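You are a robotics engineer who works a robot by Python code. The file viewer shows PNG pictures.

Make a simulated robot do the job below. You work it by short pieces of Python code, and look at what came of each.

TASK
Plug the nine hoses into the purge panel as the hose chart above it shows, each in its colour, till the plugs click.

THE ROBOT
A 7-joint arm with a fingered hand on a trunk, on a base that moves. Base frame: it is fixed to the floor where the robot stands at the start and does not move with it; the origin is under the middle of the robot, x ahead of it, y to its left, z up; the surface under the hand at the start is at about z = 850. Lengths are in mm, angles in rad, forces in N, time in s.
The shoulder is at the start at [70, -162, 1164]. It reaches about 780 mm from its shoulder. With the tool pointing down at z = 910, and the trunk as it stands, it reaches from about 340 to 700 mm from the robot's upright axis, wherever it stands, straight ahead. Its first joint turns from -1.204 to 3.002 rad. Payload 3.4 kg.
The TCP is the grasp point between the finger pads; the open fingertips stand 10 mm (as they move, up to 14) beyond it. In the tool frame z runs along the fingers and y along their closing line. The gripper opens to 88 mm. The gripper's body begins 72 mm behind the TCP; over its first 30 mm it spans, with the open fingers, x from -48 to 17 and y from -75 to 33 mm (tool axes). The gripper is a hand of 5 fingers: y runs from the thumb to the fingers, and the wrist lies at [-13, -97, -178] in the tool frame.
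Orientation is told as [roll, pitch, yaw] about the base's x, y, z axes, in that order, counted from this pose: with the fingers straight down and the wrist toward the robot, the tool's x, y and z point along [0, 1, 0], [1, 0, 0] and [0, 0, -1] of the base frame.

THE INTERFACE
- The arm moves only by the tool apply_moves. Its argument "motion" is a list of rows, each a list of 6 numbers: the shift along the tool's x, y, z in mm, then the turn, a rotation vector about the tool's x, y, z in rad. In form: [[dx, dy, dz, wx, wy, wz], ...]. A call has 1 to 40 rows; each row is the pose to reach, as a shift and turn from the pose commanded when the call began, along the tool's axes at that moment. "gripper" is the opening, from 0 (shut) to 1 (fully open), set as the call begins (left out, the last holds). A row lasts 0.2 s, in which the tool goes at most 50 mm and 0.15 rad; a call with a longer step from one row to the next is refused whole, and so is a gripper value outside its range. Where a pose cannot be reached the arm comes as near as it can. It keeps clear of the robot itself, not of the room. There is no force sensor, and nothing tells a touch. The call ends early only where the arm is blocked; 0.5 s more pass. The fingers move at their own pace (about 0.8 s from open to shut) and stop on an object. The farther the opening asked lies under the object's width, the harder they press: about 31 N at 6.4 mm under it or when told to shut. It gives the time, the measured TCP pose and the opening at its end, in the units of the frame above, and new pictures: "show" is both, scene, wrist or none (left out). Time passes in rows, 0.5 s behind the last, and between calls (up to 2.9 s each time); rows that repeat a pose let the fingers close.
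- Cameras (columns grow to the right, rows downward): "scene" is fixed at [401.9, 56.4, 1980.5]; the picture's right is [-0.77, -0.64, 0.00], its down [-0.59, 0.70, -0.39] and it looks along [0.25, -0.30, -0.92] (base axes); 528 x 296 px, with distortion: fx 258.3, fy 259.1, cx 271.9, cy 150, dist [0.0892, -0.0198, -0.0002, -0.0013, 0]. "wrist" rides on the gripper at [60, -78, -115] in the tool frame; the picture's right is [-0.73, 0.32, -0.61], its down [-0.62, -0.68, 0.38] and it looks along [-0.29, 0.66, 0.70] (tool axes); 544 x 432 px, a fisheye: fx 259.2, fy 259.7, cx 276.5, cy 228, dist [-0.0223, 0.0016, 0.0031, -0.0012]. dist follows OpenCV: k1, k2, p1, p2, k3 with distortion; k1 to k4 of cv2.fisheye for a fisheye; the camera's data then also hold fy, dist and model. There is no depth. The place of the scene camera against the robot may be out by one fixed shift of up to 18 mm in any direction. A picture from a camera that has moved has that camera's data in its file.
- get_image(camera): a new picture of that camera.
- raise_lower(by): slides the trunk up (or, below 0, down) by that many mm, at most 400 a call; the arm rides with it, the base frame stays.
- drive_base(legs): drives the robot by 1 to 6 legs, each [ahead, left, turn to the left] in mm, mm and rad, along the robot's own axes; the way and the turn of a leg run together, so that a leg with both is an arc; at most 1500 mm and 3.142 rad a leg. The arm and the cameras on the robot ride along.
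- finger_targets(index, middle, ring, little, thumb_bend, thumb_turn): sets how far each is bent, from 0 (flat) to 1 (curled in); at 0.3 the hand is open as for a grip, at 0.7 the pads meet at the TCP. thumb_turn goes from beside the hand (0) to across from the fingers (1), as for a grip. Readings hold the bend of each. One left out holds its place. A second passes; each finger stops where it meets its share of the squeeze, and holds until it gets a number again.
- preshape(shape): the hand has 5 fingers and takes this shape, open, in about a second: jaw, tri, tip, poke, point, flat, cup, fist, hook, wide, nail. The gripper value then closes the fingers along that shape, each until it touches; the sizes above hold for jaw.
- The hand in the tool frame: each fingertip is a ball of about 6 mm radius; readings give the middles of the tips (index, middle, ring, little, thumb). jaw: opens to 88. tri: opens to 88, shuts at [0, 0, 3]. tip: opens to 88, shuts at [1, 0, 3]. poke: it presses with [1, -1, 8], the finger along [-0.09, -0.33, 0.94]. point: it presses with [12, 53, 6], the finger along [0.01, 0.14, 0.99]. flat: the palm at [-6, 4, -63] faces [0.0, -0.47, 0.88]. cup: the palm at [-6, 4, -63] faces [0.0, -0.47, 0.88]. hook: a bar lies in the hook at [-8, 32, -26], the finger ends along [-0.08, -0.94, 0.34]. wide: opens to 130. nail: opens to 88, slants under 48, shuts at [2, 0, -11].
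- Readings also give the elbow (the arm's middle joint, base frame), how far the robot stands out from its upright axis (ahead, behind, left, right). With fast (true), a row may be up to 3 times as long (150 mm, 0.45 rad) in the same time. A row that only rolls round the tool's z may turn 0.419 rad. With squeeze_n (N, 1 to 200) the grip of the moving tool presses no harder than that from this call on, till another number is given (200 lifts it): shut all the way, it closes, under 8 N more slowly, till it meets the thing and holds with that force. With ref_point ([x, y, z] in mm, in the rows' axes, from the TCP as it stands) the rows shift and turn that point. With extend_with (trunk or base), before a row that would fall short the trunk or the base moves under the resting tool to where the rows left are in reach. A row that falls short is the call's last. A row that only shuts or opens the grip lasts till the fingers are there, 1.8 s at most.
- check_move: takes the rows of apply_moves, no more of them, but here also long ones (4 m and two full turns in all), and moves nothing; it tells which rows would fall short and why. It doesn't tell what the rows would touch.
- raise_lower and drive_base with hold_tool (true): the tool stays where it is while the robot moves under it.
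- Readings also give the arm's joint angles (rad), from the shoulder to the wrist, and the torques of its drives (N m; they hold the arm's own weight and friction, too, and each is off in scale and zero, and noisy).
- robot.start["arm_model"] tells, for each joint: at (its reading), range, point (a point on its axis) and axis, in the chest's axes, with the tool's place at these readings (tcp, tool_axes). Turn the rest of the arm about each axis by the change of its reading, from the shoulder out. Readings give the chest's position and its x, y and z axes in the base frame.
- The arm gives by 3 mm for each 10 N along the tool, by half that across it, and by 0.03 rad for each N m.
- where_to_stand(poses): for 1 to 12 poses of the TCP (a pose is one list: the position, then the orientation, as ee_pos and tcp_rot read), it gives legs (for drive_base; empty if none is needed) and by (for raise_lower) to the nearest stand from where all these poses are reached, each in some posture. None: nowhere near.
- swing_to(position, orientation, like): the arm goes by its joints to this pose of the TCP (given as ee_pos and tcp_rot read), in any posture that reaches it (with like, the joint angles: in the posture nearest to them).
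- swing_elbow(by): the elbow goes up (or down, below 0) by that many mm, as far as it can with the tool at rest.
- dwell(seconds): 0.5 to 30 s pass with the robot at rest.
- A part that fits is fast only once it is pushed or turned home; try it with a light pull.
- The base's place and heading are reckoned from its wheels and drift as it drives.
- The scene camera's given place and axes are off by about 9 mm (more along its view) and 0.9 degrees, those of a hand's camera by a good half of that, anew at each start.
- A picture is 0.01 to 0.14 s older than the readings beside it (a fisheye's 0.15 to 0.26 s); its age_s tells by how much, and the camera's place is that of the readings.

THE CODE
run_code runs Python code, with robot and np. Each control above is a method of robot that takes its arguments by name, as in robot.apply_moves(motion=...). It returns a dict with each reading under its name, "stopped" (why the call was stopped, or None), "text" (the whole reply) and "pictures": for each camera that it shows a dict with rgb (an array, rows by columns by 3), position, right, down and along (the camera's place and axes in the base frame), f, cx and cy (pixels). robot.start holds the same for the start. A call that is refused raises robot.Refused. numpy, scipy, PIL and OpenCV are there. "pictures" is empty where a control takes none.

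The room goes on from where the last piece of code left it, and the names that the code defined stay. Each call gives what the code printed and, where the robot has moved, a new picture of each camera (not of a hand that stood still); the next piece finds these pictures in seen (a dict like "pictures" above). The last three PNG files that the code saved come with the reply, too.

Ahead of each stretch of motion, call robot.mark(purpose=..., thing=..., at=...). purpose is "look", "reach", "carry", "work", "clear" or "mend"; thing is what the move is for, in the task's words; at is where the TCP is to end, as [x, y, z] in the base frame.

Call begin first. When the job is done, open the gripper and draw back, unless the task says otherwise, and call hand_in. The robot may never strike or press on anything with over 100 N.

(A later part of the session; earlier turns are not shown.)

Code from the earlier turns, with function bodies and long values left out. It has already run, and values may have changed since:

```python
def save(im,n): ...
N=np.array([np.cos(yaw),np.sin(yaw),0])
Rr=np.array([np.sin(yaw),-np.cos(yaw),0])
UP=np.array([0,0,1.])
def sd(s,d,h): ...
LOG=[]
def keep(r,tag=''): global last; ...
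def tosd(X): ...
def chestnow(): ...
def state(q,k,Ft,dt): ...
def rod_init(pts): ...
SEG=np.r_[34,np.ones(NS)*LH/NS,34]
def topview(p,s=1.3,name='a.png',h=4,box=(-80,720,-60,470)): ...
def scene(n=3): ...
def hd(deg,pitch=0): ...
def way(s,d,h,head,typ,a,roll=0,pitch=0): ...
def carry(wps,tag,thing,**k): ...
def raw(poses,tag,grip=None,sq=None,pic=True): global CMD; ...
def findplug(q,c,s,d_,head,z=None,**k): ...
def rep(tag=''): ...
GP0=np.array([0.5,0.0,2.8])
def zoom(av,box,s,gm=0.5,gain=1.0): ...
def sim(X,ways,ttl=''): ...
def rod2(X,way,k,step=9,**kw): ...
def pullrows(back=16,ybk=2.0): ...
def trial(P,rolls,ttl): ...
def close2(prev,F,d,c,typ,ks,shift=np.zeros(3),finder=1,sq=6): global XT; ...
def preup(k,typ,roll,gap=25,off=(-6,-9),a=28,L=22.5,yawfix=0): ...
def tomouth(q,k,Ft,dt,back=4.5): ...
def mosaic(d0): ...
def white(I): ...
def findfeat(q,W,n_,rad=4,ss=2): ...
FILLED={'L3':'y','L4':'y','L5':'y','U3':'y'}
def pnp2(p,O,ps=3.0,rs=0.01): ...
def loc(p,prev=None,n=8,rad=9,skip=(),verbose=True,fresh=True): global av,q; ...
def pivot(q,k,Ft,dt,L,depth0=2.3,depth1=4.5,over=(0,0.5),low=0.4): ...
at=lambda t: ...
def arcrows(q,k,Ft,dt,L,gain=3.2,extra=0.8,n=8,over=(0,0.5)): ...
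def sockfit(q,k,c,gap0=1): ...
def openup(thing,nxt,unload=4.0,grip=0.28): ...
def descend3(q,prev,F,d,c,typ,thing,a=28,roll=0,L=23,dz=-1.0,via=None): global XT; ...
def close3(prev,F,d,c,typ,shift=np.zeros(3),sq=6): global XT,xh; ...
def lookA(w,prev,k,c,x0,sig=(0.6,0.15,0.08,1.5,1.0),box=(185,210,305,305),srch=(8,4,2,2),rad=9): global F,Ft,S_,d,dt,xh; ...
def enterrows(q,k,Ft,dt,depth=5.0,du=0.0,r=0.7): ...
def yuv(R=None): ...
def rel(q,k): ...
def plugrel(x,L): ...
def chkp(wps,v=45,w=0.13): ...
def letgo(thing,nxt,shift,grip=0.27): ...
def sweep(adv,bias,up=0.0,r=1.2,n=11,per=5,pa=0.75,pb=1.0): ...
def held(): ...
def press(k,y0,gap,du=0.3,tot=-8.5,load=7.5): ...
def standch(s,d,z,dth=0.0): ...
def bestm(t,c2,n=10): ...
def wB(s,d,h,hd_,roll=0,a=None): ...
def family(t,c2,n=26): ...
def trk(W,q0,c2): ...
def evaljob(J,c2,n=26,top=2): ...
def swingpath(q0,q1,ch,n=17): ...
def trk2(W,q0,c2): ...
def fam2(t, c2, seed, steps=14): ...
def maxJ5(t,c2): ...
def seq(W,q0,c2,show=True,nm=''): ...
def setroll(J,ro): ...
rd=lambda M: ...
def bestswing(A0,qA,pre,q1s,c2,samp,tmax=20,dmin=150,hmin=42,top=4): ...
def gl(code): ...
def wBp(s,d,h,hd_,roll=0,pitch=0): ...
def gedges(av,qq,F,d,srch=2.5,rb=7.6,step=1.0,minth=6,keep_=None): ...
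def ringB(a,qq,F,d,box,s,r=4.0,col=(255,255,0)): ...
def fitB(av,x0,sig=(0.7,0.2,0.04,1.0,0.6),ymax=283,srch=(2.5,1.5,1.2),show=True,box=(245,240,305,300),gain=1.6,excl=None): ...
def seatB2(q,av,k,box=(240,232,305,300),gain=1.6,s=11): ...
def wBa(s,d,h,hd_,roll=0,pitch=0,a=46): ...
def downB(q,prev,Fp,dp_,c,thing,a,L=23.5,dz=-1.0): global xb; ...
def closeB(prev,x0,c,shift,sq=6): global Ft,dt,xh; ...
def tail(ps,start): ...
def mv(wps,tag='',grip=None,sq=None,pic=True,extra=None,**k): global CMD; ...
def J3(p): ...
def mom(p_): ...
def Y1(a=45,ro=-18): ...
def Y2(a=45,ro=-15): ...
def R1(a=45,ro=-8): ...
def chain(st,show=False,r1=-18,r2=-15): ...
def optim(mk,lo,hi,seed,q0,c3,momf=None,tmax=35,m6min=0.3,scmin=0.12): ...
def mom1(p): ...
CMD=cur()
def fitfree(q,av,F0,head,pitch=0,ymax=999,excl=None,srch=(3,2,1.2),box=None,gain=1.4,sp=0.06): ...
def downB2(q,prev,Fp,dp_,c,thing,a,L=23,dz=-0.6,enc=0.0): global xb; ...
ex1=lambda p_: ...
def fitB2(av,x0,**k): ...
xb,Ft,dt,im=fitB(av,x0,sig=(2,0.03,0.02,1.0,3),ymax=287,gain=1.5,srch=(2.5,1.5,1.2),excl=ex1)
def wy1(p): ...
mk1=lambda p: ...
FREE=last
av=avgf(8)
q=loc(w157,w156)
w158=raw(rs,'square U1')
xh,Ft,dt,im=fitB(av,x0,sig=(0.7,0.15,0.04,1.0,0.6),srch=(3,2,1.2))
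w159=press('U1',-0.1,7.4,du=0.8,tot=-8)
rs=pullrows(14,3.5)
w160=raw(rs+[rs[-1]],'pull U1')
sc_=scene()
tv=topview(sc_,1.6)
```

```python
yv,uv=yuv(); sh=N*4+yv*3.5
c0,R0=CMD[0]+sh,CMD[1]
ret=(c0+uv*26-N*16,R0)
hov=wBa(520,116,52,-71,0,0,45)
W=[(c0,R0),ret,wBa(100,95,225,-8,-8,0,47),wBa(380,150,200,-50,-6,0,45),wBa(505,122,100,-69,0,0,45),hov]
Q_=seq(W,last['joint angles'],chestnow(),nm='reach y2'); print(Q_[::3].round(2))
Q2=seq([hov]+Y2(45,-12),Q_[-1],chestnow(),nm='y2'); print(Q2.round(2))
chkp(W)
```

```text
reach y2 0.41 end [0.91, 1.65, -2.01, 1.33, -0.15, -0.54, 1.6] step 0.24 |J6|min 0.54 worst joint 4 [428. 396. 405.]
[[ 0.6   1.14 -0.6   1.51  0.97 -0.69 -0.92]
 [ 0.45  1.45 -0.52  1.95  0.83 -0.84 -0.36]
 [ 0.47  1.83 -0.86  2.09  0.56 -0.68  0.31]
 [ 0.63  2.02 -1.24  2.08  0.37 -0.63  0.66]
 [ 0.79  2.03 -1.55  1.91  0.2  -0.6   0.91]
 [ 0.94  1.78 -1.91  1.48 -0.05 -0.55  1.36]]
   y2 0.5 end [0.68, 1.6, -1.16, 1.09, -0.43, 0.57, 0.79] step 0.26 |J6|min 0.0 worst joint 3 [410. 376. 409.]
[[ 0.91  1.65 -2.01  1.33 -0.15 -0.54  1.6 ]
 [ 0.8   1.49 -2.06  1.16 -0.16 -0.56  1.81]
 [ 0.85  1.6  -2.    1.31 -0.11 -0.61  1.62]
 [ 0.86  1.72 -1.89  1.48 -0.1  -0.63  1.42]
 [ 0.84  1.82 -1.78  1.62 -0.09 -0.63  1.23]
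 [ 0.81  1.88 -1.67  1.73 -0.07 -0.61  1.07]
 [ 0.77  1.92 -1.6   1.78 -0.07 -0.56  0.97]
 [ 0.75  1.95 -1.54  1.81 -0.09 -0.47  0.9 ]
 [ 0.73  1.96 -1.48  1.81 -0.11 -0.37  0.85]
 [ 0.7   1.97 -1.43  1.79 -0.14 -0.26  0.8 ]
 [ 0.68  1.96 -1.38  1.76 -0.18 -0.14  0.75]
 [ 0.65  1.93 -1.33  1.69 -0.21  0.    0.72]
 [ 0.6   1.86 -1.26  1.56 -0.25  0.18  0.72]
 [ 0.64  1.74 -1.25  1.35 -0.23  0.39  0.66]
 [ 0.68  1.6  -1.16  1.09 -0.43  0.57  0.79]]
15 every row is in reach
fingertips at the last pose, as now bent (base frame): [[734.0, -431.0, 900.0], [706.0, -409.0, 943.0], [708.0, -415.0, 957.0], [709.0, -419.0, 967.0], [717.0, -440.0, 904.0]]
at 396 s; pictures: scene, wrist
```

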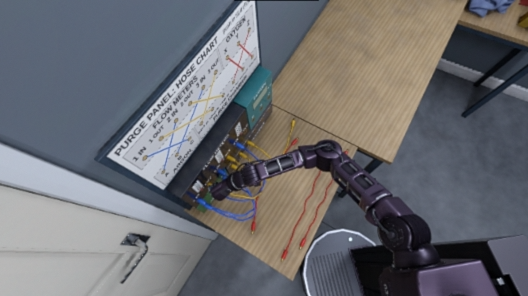

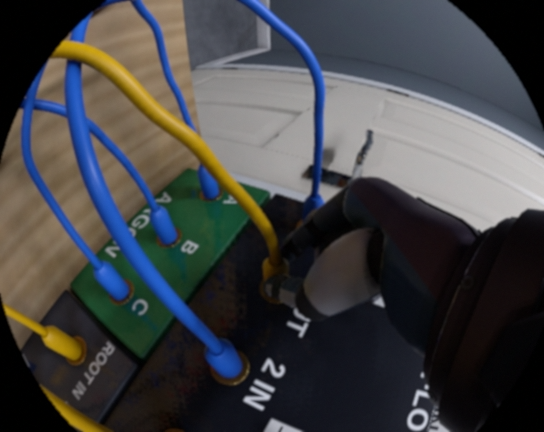

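```python
letgo('yellow plug in 1 OUT',ret[0],sh)
w161=carry(W[1:],'reach y2','free plug of the ROOT IN yellow hose',purpose='reach',v=45,w=0.13,grip=0.36)
loc(w161,w160,rad=14); rep()
```

```text
open rows 2 stopped None err s,d,h [ 1.5  0.4 -0.5] None gap 23.1 t 396.5
reach y2 rows 19 stopped None err [ 1.6  1.3 -1.8] 0.004 q [0.86, 1.649, -1.976, 1.332, -0.15, -0.546, 1.602] t 401.2
loc 11 tX tY tRO tHO tCHA tMBER tdl U6 U7 L6 L7 med 0.19 sg [1.   1.05 0.7 ] err [ 7.   7.1 -5.2]
     idx [0.1, 22.1, 4.3] thumb [0.2, -22.7, 2.2] F push,right,up [ 11.6 -17.8  23.4]
at 401 s; pictures: scene, wrist
```

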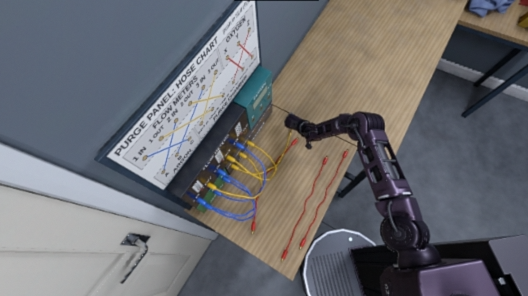

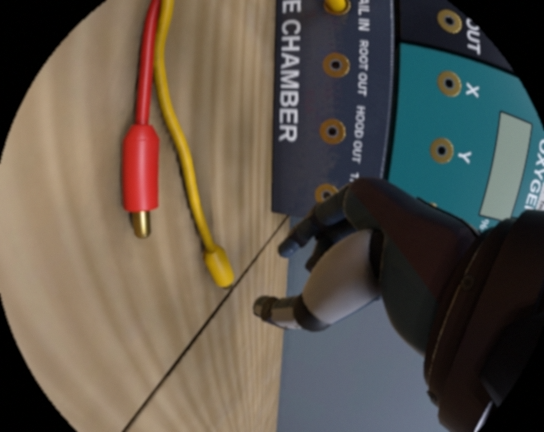

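```python
FREE_old=FREE; print(type(FREE))
Fp,dp_,E=findplug(q,'y',551,115,-71,srch=(14,8,4,2,2))
F2,d2,im=fitfree(q,av,Fp,np.degrees(np.arctan2(dp_@-Rr,dp_@N)))
Fr,dr,Er=findplug(q,'r',468,177,-100,srch=(14,8,4,2,2))
save(im,'a.png'); save(topview(scene(),1.6),'b.png')
```

```text
<class 'dict'>
plug face [545.7 118.1   7.4] head -70.1 rb 7.46 87 0.13 [0.14 0.17 0.01]
face [545.5 118.7] head -71.7 pitch 1.6 rb 7.09 85 [0.4 0.5 0.5 0.6]
plug face [466.6 178.8   7.4] head -101.4 rb 7.97 188 0.35 [0.06 0.06 0.  ]
at 401 s; pictures: a.png, b.png
```

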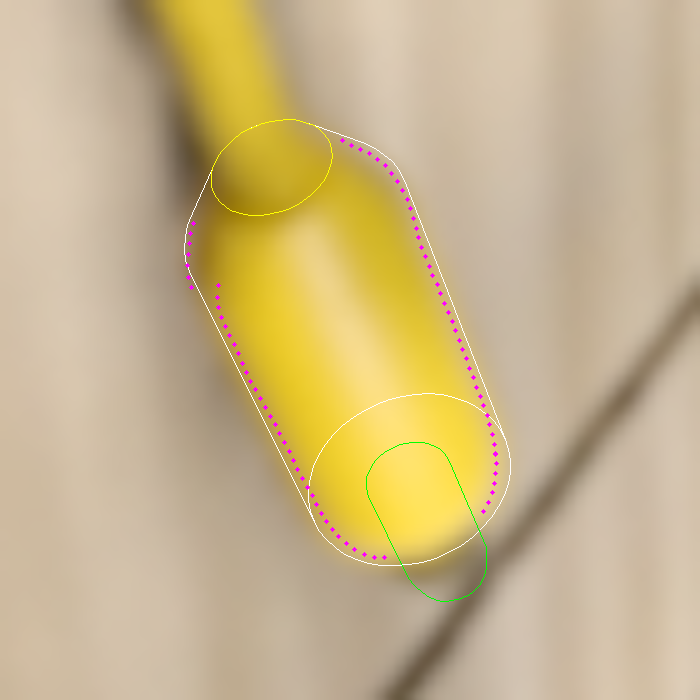

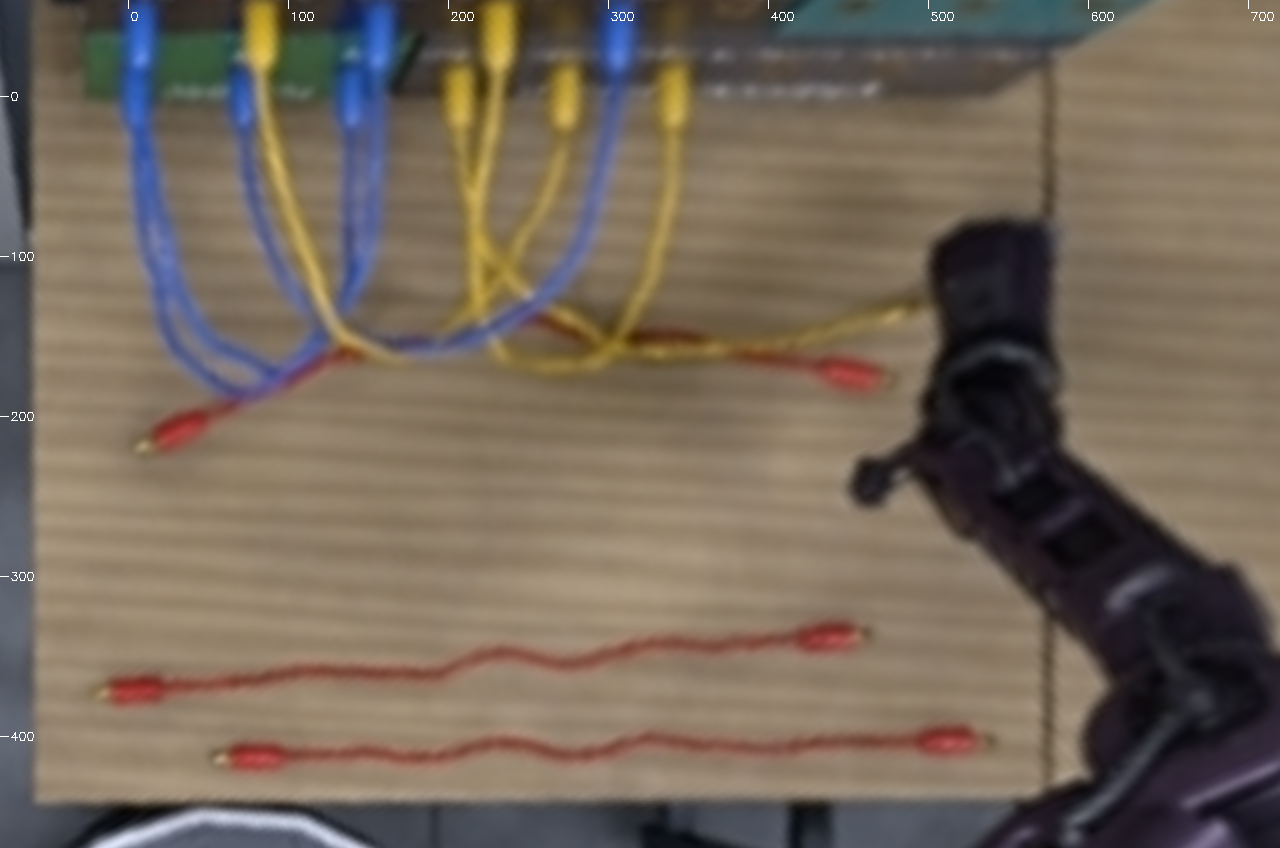

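```python
FREE=last
Fp=sd(545.6,118.3,7.4); dp_=hd(-70.6)
w162=downB2(q,w161,Fp,dp_,'y','free plug of the ROOT IN yellow hose',45,23,-0.9)
print('pinch',tosd(q['tp']+q['tR']@GP0).round(1))
```

```text
down rows 7 stopped None err [ 1.5  0.7 -0.2] 0.002 q [0.787, 1.52, -2.049, 1.218, -0.276, -0.576, 1.857] t 402.7
     idx [0.1, 22.1, 4.3] thumb [0.2, -22.7, 2.2] F push,right,up [-5.1  0.9 -5.6]
loc 12 tX tY tTI tRO tHO tCHA tMBER tdl U6 U7 L6 L7 med 0.24 sg [0.84 1.06 0.6 ] err [ 6.6  6.1 -4.2]
in tool y -1.1 tilt 44.9 yaw 0.0 len 23.0 drop 0.1
fitB y -0.9 tilt 44.5 yaw 2.2 len 23.3 drop 0.7 rb 6.90 45 0.23 [0.7 0.7 1.6 1.2 0.4]
pinch [523.5 124.9   7.5]
at 403 s; pictures: scene, wrist, a.png
```

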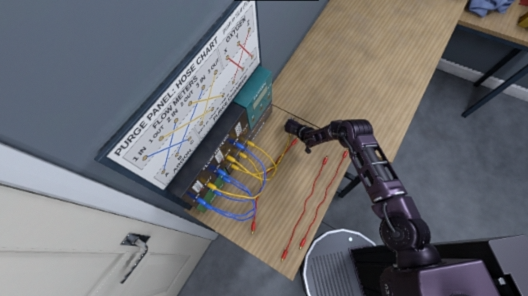

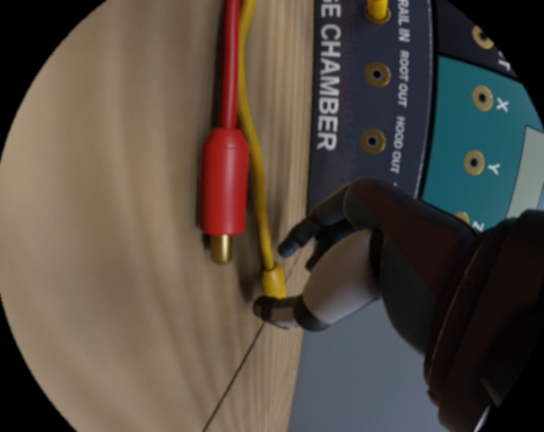

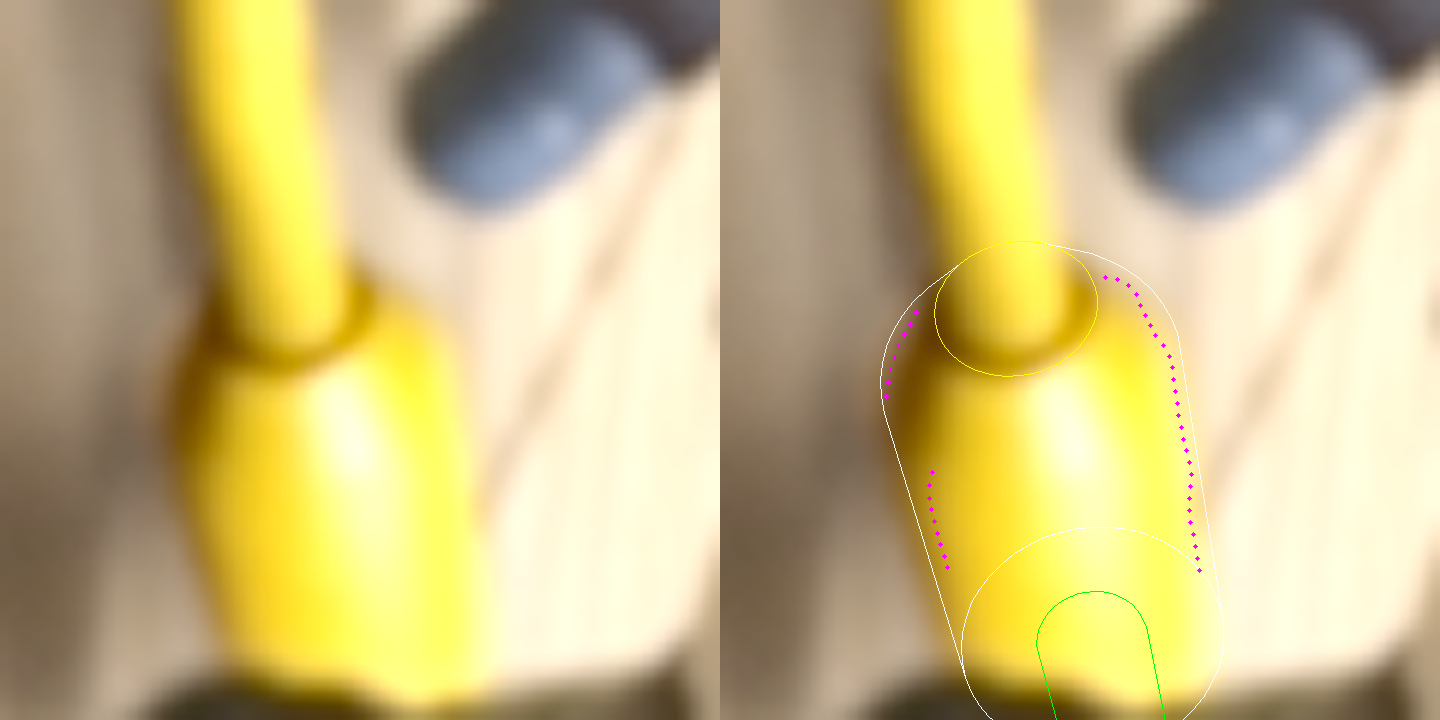

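```python
x0=xb.copy(); x0[4]=-0.7; x0[2]=0.01
w163=closeB(w162,x0,'y',-UP*1.25)
print('pinch',tosd(q['tp']+q['tR']@GP0).round(1))
```

```text
close rows 2 stopped None err s,d,h [ 1.1  2.1 -0.6] [ 2.6  2.1 -1.6] gap 11.5 t 403.6
loc 11 tX tY tTI tRO tHO tCHA tMBER U6 U7 L6 L7 med 0.24 sg [0.85 1.12 0.7 ] err [ 7.3  6.3 -4.8]
     idx [0.6, 10.9, 4.3] thumb [0.6, -14.6, 2.7] F push,right,up [-6.9  2.3 -7.1]
fitB y -0.9 tilt 44.4 yaw 1.1 len 22.9 drop -0.2 rb 7.87 41 0.17 [0.6 0.8 1.5 0.9 0.3]
pinch [524.2 125.1   5.7]
at 404 s; pictures: scene, wrist, a.png
```

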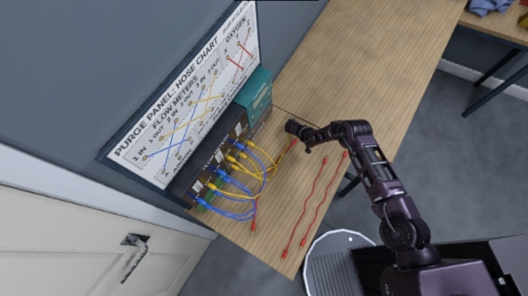

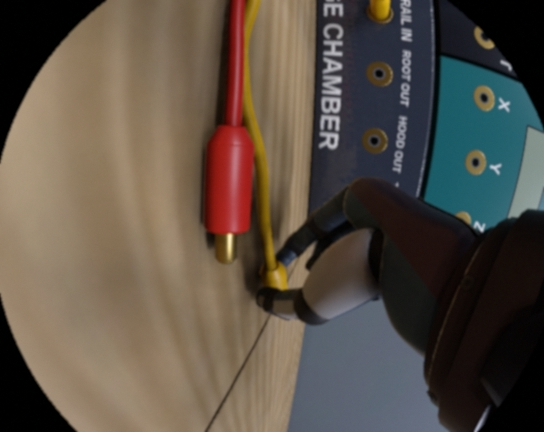

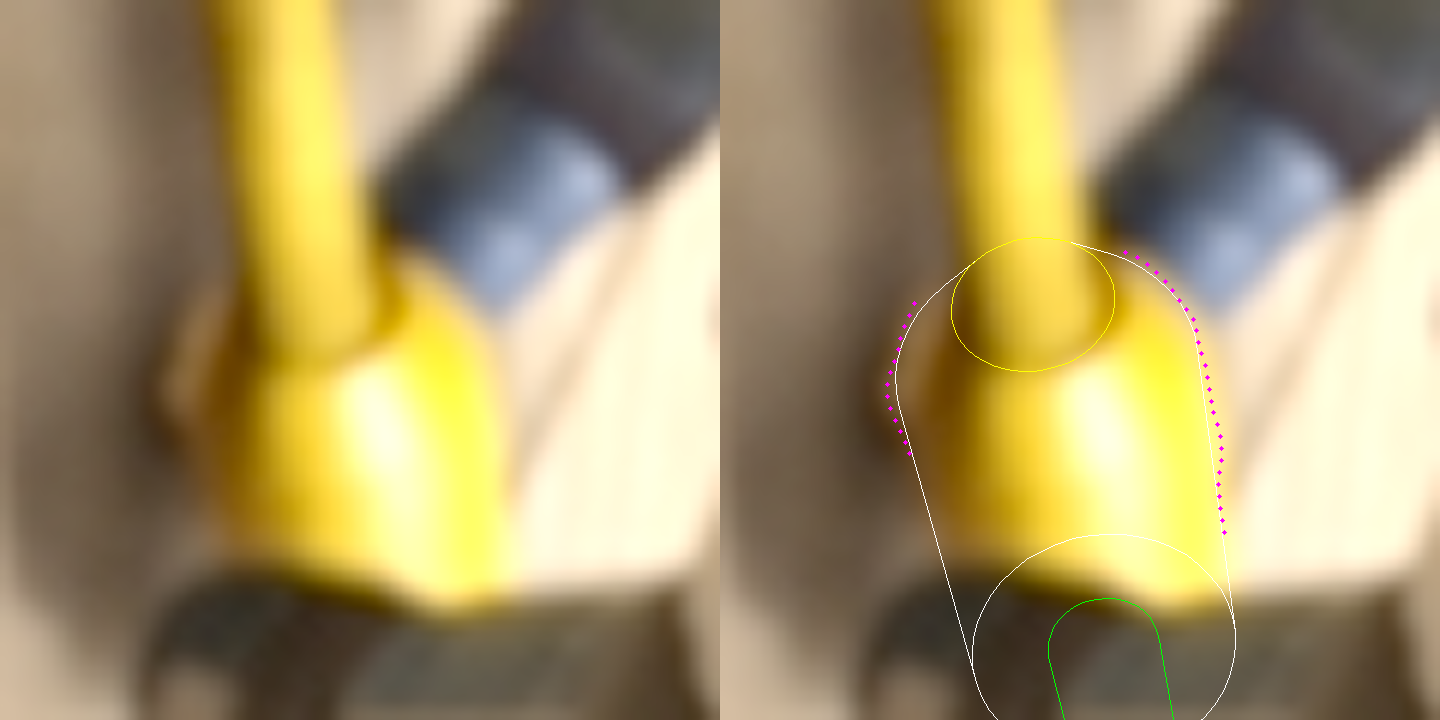

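```python
X=rod_init([(545.6,118.3),(500,133),(440,150),(380,158),(320,160),(280,140),(235,110),(205,70),(195,34),(193.5,0)])
print(SEG.sum())
for nm,wy in (('a',[(524,125,7,-71,0),(512,125,52,-70,2),(440,115,150,-50,8),(350,85,195,-14,8),(325,62,175,-2,2),(321,48,161,0,0)]),
              ('b',[(524,125,7,-71,0),(510,125,52,-70,3),(440,105,140,-48,10),(360,72,180,-16,8),(328,56,170,-3,3),(321,48,161,0,0)]),
              ('c',[(524,125,7,-71,0),(510,125,52,-70,3),(440,95,120,-45,8),(360,62,160,-16,5),(328,52,163,-3,2),(321,48,161,0,0)])):
    Xs,M=rod2(X,wy,'L3',ell=120,mu=0.35,mp=60); print(nm,M[6::4].round(0).tolist(),M[-1].round(1),Xs[-1][:,1].max().round())
```

```text
470.0
a [[0.0, -1.0], [0.0, -3.0], [-0.0, -4.0], [-1.0, -4.0], [-1.0, -4.0], [-1.0, -4.0], [-1.0, -4.0], [-1.0, -4.0], [-0.0, -4.0], [-1.0, -4.0], [-1.0, -4.0]] [-0.9 -3.9] 193.0
b [[0.0, -1.0], [-0.0, -3.0], [-0.0, -4.0], [-1.0, -4.0], [-1.0, -4.0], [-1.0, -4.0], [-1.0, -4.0], [-1.0, -4.0], [-1.0, -4.0], [-1.0, -4.0]] [-0.9 -3.9] 193.0
c [[0.0, -1.0], [-0.0, -3.0], [-1.0, -4.0], [-1.0, -4.0], [-1.0, -4.0], [-1.0, -4.0], [-1.0, -4.0], [-1.0, -4.0], [-1.0, -4.0]] [-0.9 -3.9] 193.0
at 404 s; pictures: none, as the robot has not moved
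```

```python
off=np.array([7,5,-4.7])
def cw(j,a,off,typ='B'): return way(j[0]-off[0],j[1]-off[1],j[2]-off[2],j[3],typ,a,j[4],j[5])
W=[cw(j,45,o_) for j,o_ in [((514,125,46,-70,0,3),(7,6,-5)),((440,105,140,-48,-6,10),(7,6,-5)),((360,72,180,-16,-10,8),(7,5,-5)),((328,56,170,-3,-9,3),(7,4,-4.5)),((321.5,48,161,0,-8,0),(7,3.5,-4.5))]]
Q_=seq([CMD]+W,last['joint angles'],chestnow(),nm='y2'); 
w164=carry(W,'carry U5','yellow plug to 3 OUT',v=26,w=0.09,grip=0,sq=14)
FREE=last; loc(w164,w163,rad=12); rep(); rel(q,'U5')
x0=np.array(xh[:5]); ft=last['fingertips']; x0[0]=(ft[0][1]+ft[4][1])/2+0.5; x0[1]-=0.05; x0[4]=-0.5
xh,Ft,dt,im=fitB(av,x0,sig=(0.7,0.2,0.04,1.0,0.6),srch=(4,2.5,1.5,1.2)); state(q,'U5',Ft,dt); save(im,'a.png')
```

```text
y2 0.51 end [0.71, 1.71, -1.27, 1.3, -0.33, 0.44, 0.74] step 0.29 |J6|min 0.05 worst joint 3 [425. 395. 432.]
carry U5 rows 20 stopped None err [ 1.4  1.  -1.4] 0.007 q [0.62, 1.716, -1.211, 1.311, -0.257, 0.429, 0.693] t 407.8
loc 14 t1IN t1OUT tX tB tC tRI tTI tRO tHO tCHA tMBER U6 L6 L7 med 0.19 sg [0.18 0.48 0.22] err [ 9.5  5.5 -3.6]
     idx [1.2, 9.0, 3.7] thumb [-0.2, -13.3, 2.3] F push,right,up [0. 0. 0.]
(y,out,u) index [ 7.8 49.7 -3.3] thumb [-14.5  50.1  -1.3] mid [-3.4 49.9 -2.3] centre [-1.2 50.  -2.2]
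fitB y -2.3 tilt 39.2 yaw 2.6 len 23.4 drop -0.7 rb 8.04 44 0.11 [0.5 1.9 2.7 0.8 0.4]
U5 tip (right,out,up) [ 2.1 12.9  2.5] face [ 2.7 26.8  1.2] dir deg right,up [-2.4  5.4]
at 408 s; pictures: scene, wrist, a.png
```

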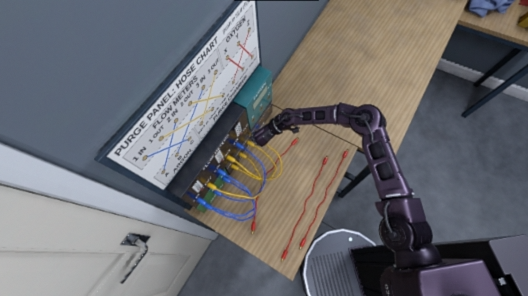

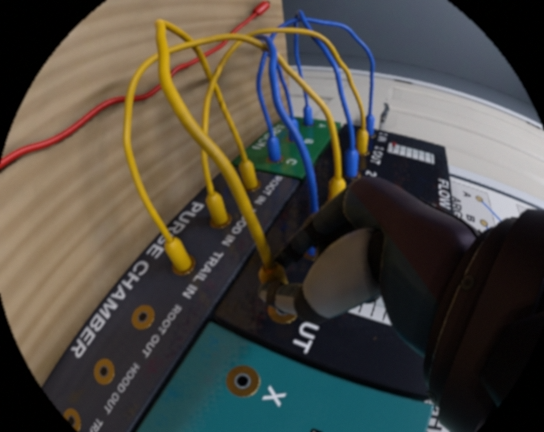

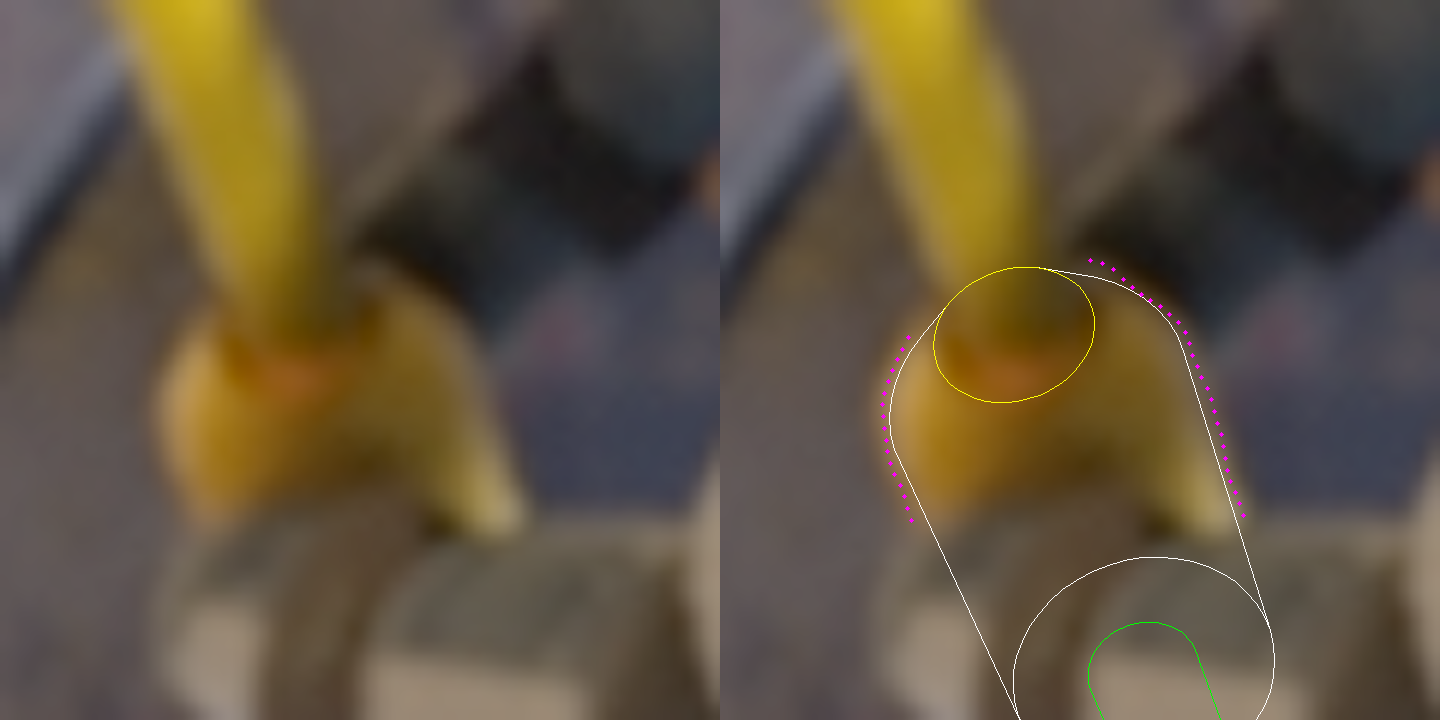

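```python
rs=enterrows(q,'U5',Ft,dt,depth=5.5,du=0.4); FILLED['U5']='y'
robot.mark(purpose='work',thing='yellow plug into 3 OUT',at=[float(a) for a in rs[-1][0]+N*12])
w165=raw(rs+[rs[-1]],'enter U5'); loc(w165,w164,rad=7); rep(); rel(q,'U5')
xh,Ft,dt,im=fitB(av,np.array(xh[:5]),sig=(0.7,0.2,0.04,1.0,0.6),srch=(3,2,1.2)); state(q,'U5',Ft,dt); save(im,'a.png')
save(zoom(av,(200,200,360,340),6,0.6,1.5),'b.png')
```

```text
enter U5 rows 7 stopped None err s,d,h [ 0.7  0.7 -1.7] [ 1.3  2.8 -1.4] gap 9.1 t 409.3
loc 15 t1IN t1OUT t2IN tX tB tC tRI tTI tRO tHO tCHA tMBER U6 L6 L7 med 0.16 sg [0.13 0.33 0.15] err [ 8.5  6.1 -2.6]
     idx [0.9, 7.1, 3.6] thumb [0.5, -10.6, 0.4] F push,right,up [-0.2 -0.2 -1.3]
(y,out,u) index [ 9.1 31.5 -3.6] thumb [-8.6 33.7 -1.1] mid [ 0.2 32.6 -2.4] centre [ 2.  31.9 -2.8]
fitB y -3.3 tilt 38.8 yaw 3.6 len 23.6 drop -0.5 rb 8.16 40 0.1 [0.5 2.1 2.4 0.8 0.4]
U5 tip (right,out,up) [-0.8 -5.4  1.5] face [0.1 8.5 0.2] dir deg right,up [-3.7  5.5]
at 409 s; pictures: scene, wrist, a.png, b.png
```

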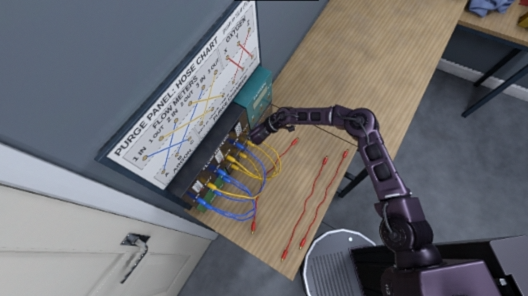

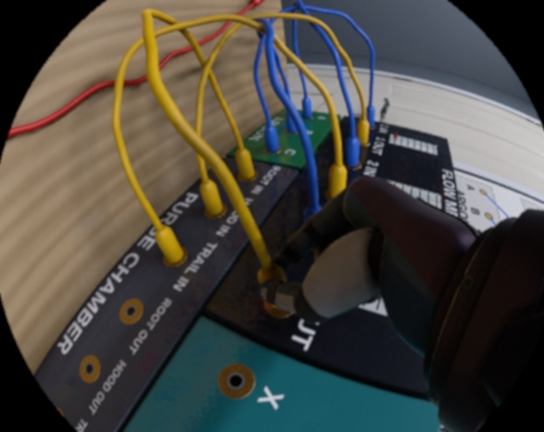

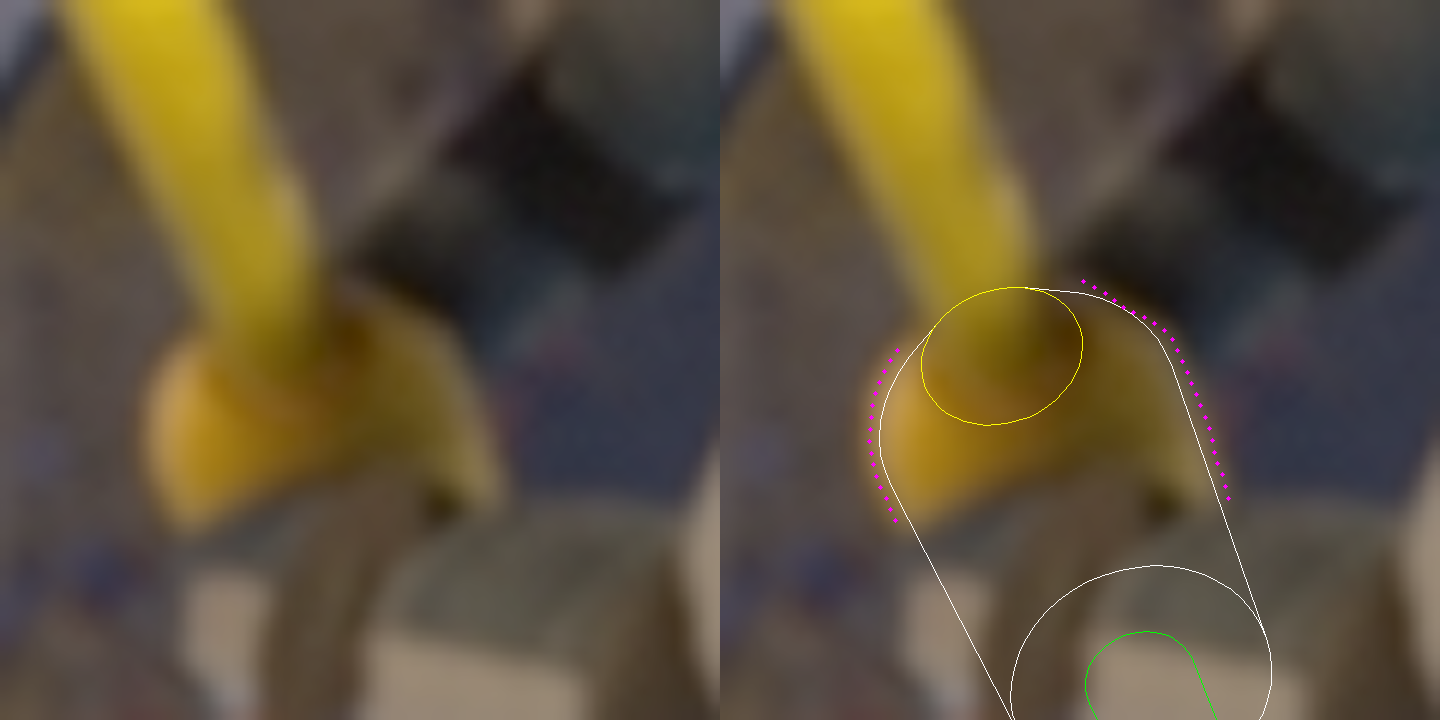

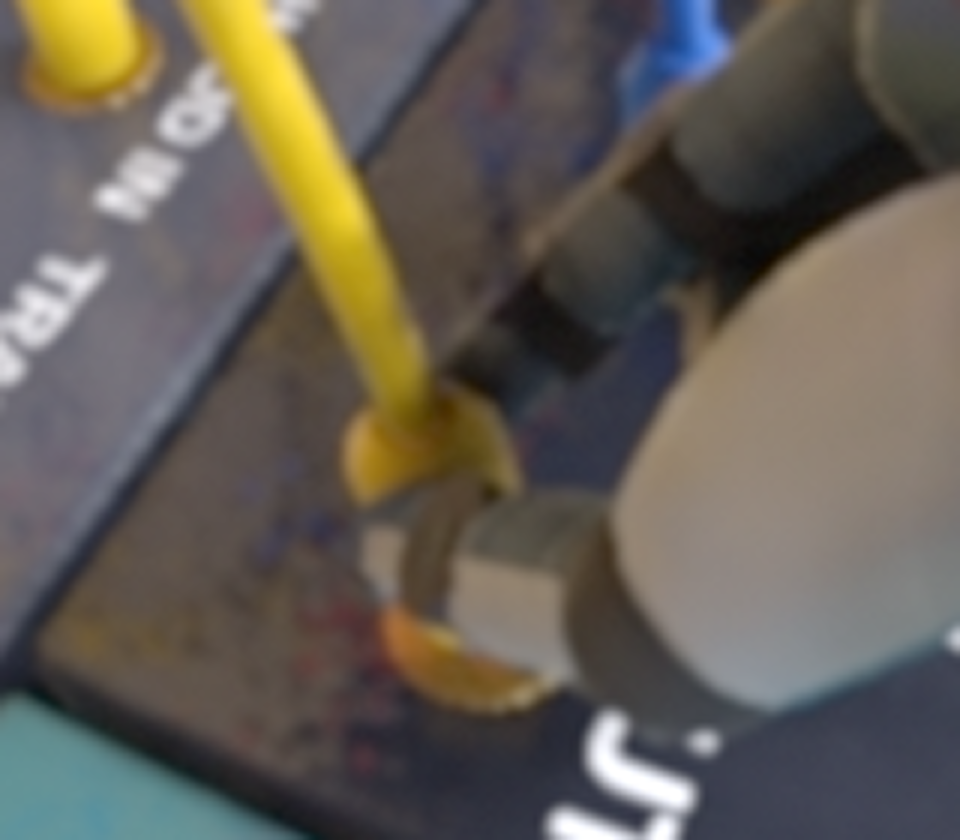

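```python
box=(240,225,330,335)
ims=[zoom(w['rgb'].astype(float),box,5,0.6,1.6) for w in (w158,w164,w165)]
save(np.hstack(ims),'a.png')
for t_,r in LOG[-14:]:
    ft=r.get('fingertips'); print(t_,ft[0],ft[1],ft[4],r.get('finger_gap'),{k:v for k,v in r.items() if 'bend' in k or 'finger' in k and k!='fingertips' and k!='finger_gap'})
print(last['text'])
```

```text
close [1.0, 9.7, 4.6] [-7.1, -3.7, -39.9] [0.7, -14.0, 1.9] 11.3 {'bend': [0.65, 0.93, 0.95, 0.96, 0.63, 1.0]}
pre U1 [0.7, 9.1, 3.5] [-7.1, -2.1, -50.2] [-0.3, -12.9, 1.7] 9.3 {'bend': [0.67, 1.0, 1.0, 1.0, 0.63, 1.0]}
enter U1 [0.7, 9.1, 3.5] [-7.1, -2.1, -50.2] [1.4, -12.9, 3.3] 8.2 {'bend': [0.67, 1.0, 1.0, 1.0, 0.65, 1.0]}
square U1 [0.7, 9.1, 3.5] [-7.1, -2.1, -50.2] [1.4, -13.1, 2.2] 8.3 {'bend': [0.67, 1.0, 1.0, 1.0, 0.65, 1.0]}
firm [0.7, 9.1, 3.5] [-7.1, -2.1, -50.2] [1.1, -12.9, 2.0] 8.3 {'bend': [0.67, 1.0, 1.0, 1.0, 0.64, 1.0]}
squeeze [0.9, 11.2, 3.0] [-7.1, -2.1, -50.2] [0.7, -8.5, 2.1] 8.3 {'bend': [0.65, 1.0, 1.0, 1.0, 0.65, 1.0]}
push U1 [1.6, 12.4, 4.4] [-7.1, -2.1, -50.2] [1.4, -8.4, 1.6] 9.0 {'bend': [0.63, 1.0, 1.0, 1.0, 0.65, 1.0]}
pull U1 [1.0, 11.3, 4.6] [-7.1, -2.1, -50.2] [-1.8, -7.8, 1.0] 8.8 {'bend': [0.63, 1.0, 1.0, 1.0, 0.65, 1.0]}
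open [0.8, 19.5, 4.2] [-7.8, -3.1, -45.0] [-1.0, -18.3, 1.6] 23.1 {'bend': [0.58, 0.98, 1.0, 1.0, 0.6, 1.0]}
reach y2 [0.1, 22.1, 4.3] [-6.9, -2.8, -39.9] [0.2, -22.7, 2.2] 30.9 {'bend': [0.55, 0.93, 0.95, 0.96, 0.55, 1.0]}
down [0.1, 22.1, 4.3] [-6.9, -2.8, -39.9] [0.2, -22.7, 2.2] 30.9 {'bend': [0.55, 0.93, 0.95, 0.96, 0.55, 1.0]}
close [0.6, 10.9, 4.3] [-6.9, -2.8, -39.9] [0.6, -14.6, 2.7] 11.5 {'bend': [0.64, 0.93, 0.95, 0.96, 0.62, 1.0]}
carry U5 [1.2, 9.0, 3.7] [-6.7, -1.6, -48.9] [-0.2, -13.3, 2.3] 9.3 {'bend': [0.67, 1.0, 1.0, 1.0, 0.63, 1.0]}
enter U5 [0.9, 7.1, 3.6] [-6.7, -1.6, -48.9] [0.5, -10.6, 0.4] 9.1 {'bend': [0.7, 1.0, 1.0, 1.0, 0.63, 1.0]}
clock: 409.3
ee_pos: [774.8, -214.8, 1013.5]
tcp_rot: [-0.779, 0.139, 1.744]
finger_gap: 9.1
shape: tip
bend: [0.7, 1.0, 1.0, 1.0, 0.63, 1.0]
fingertips: [[0.9, 7.1, 3.6], [-6.7, -1.6, -48.9], [-21.9, -3.7, -55.1], [-31.4, -4.3, -59.7], [0.5, -10.6, 0.4]]
joint angles: [0.604, 1.646, -1.131, 1.199, -0.375, 0.49, 0.777]
joint torques: [5.34, 13.23, 5.48, -1.77, 0.24, -0.66, -0.18]
elbow: [443.1, -375.1, 1273.0]
joints allow a turn about the tool's z of: [0.175, -3.491]
trunk travel left (down, up): [-751.0, 189.0]
robot x, y, heading: [24.8, -148.8, 0.896]
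stands out: [436.0, 261.0, 261.0, 662.0]
chest position: [24.5, -148.3, 1268.0]
chest axes: [[0.625, 0.7806, 0.0008], [-0.7806, 0.625, 0.0021], [0.0011, -0.0019, 1.0]]
at 409 s; pictures: a.png
```

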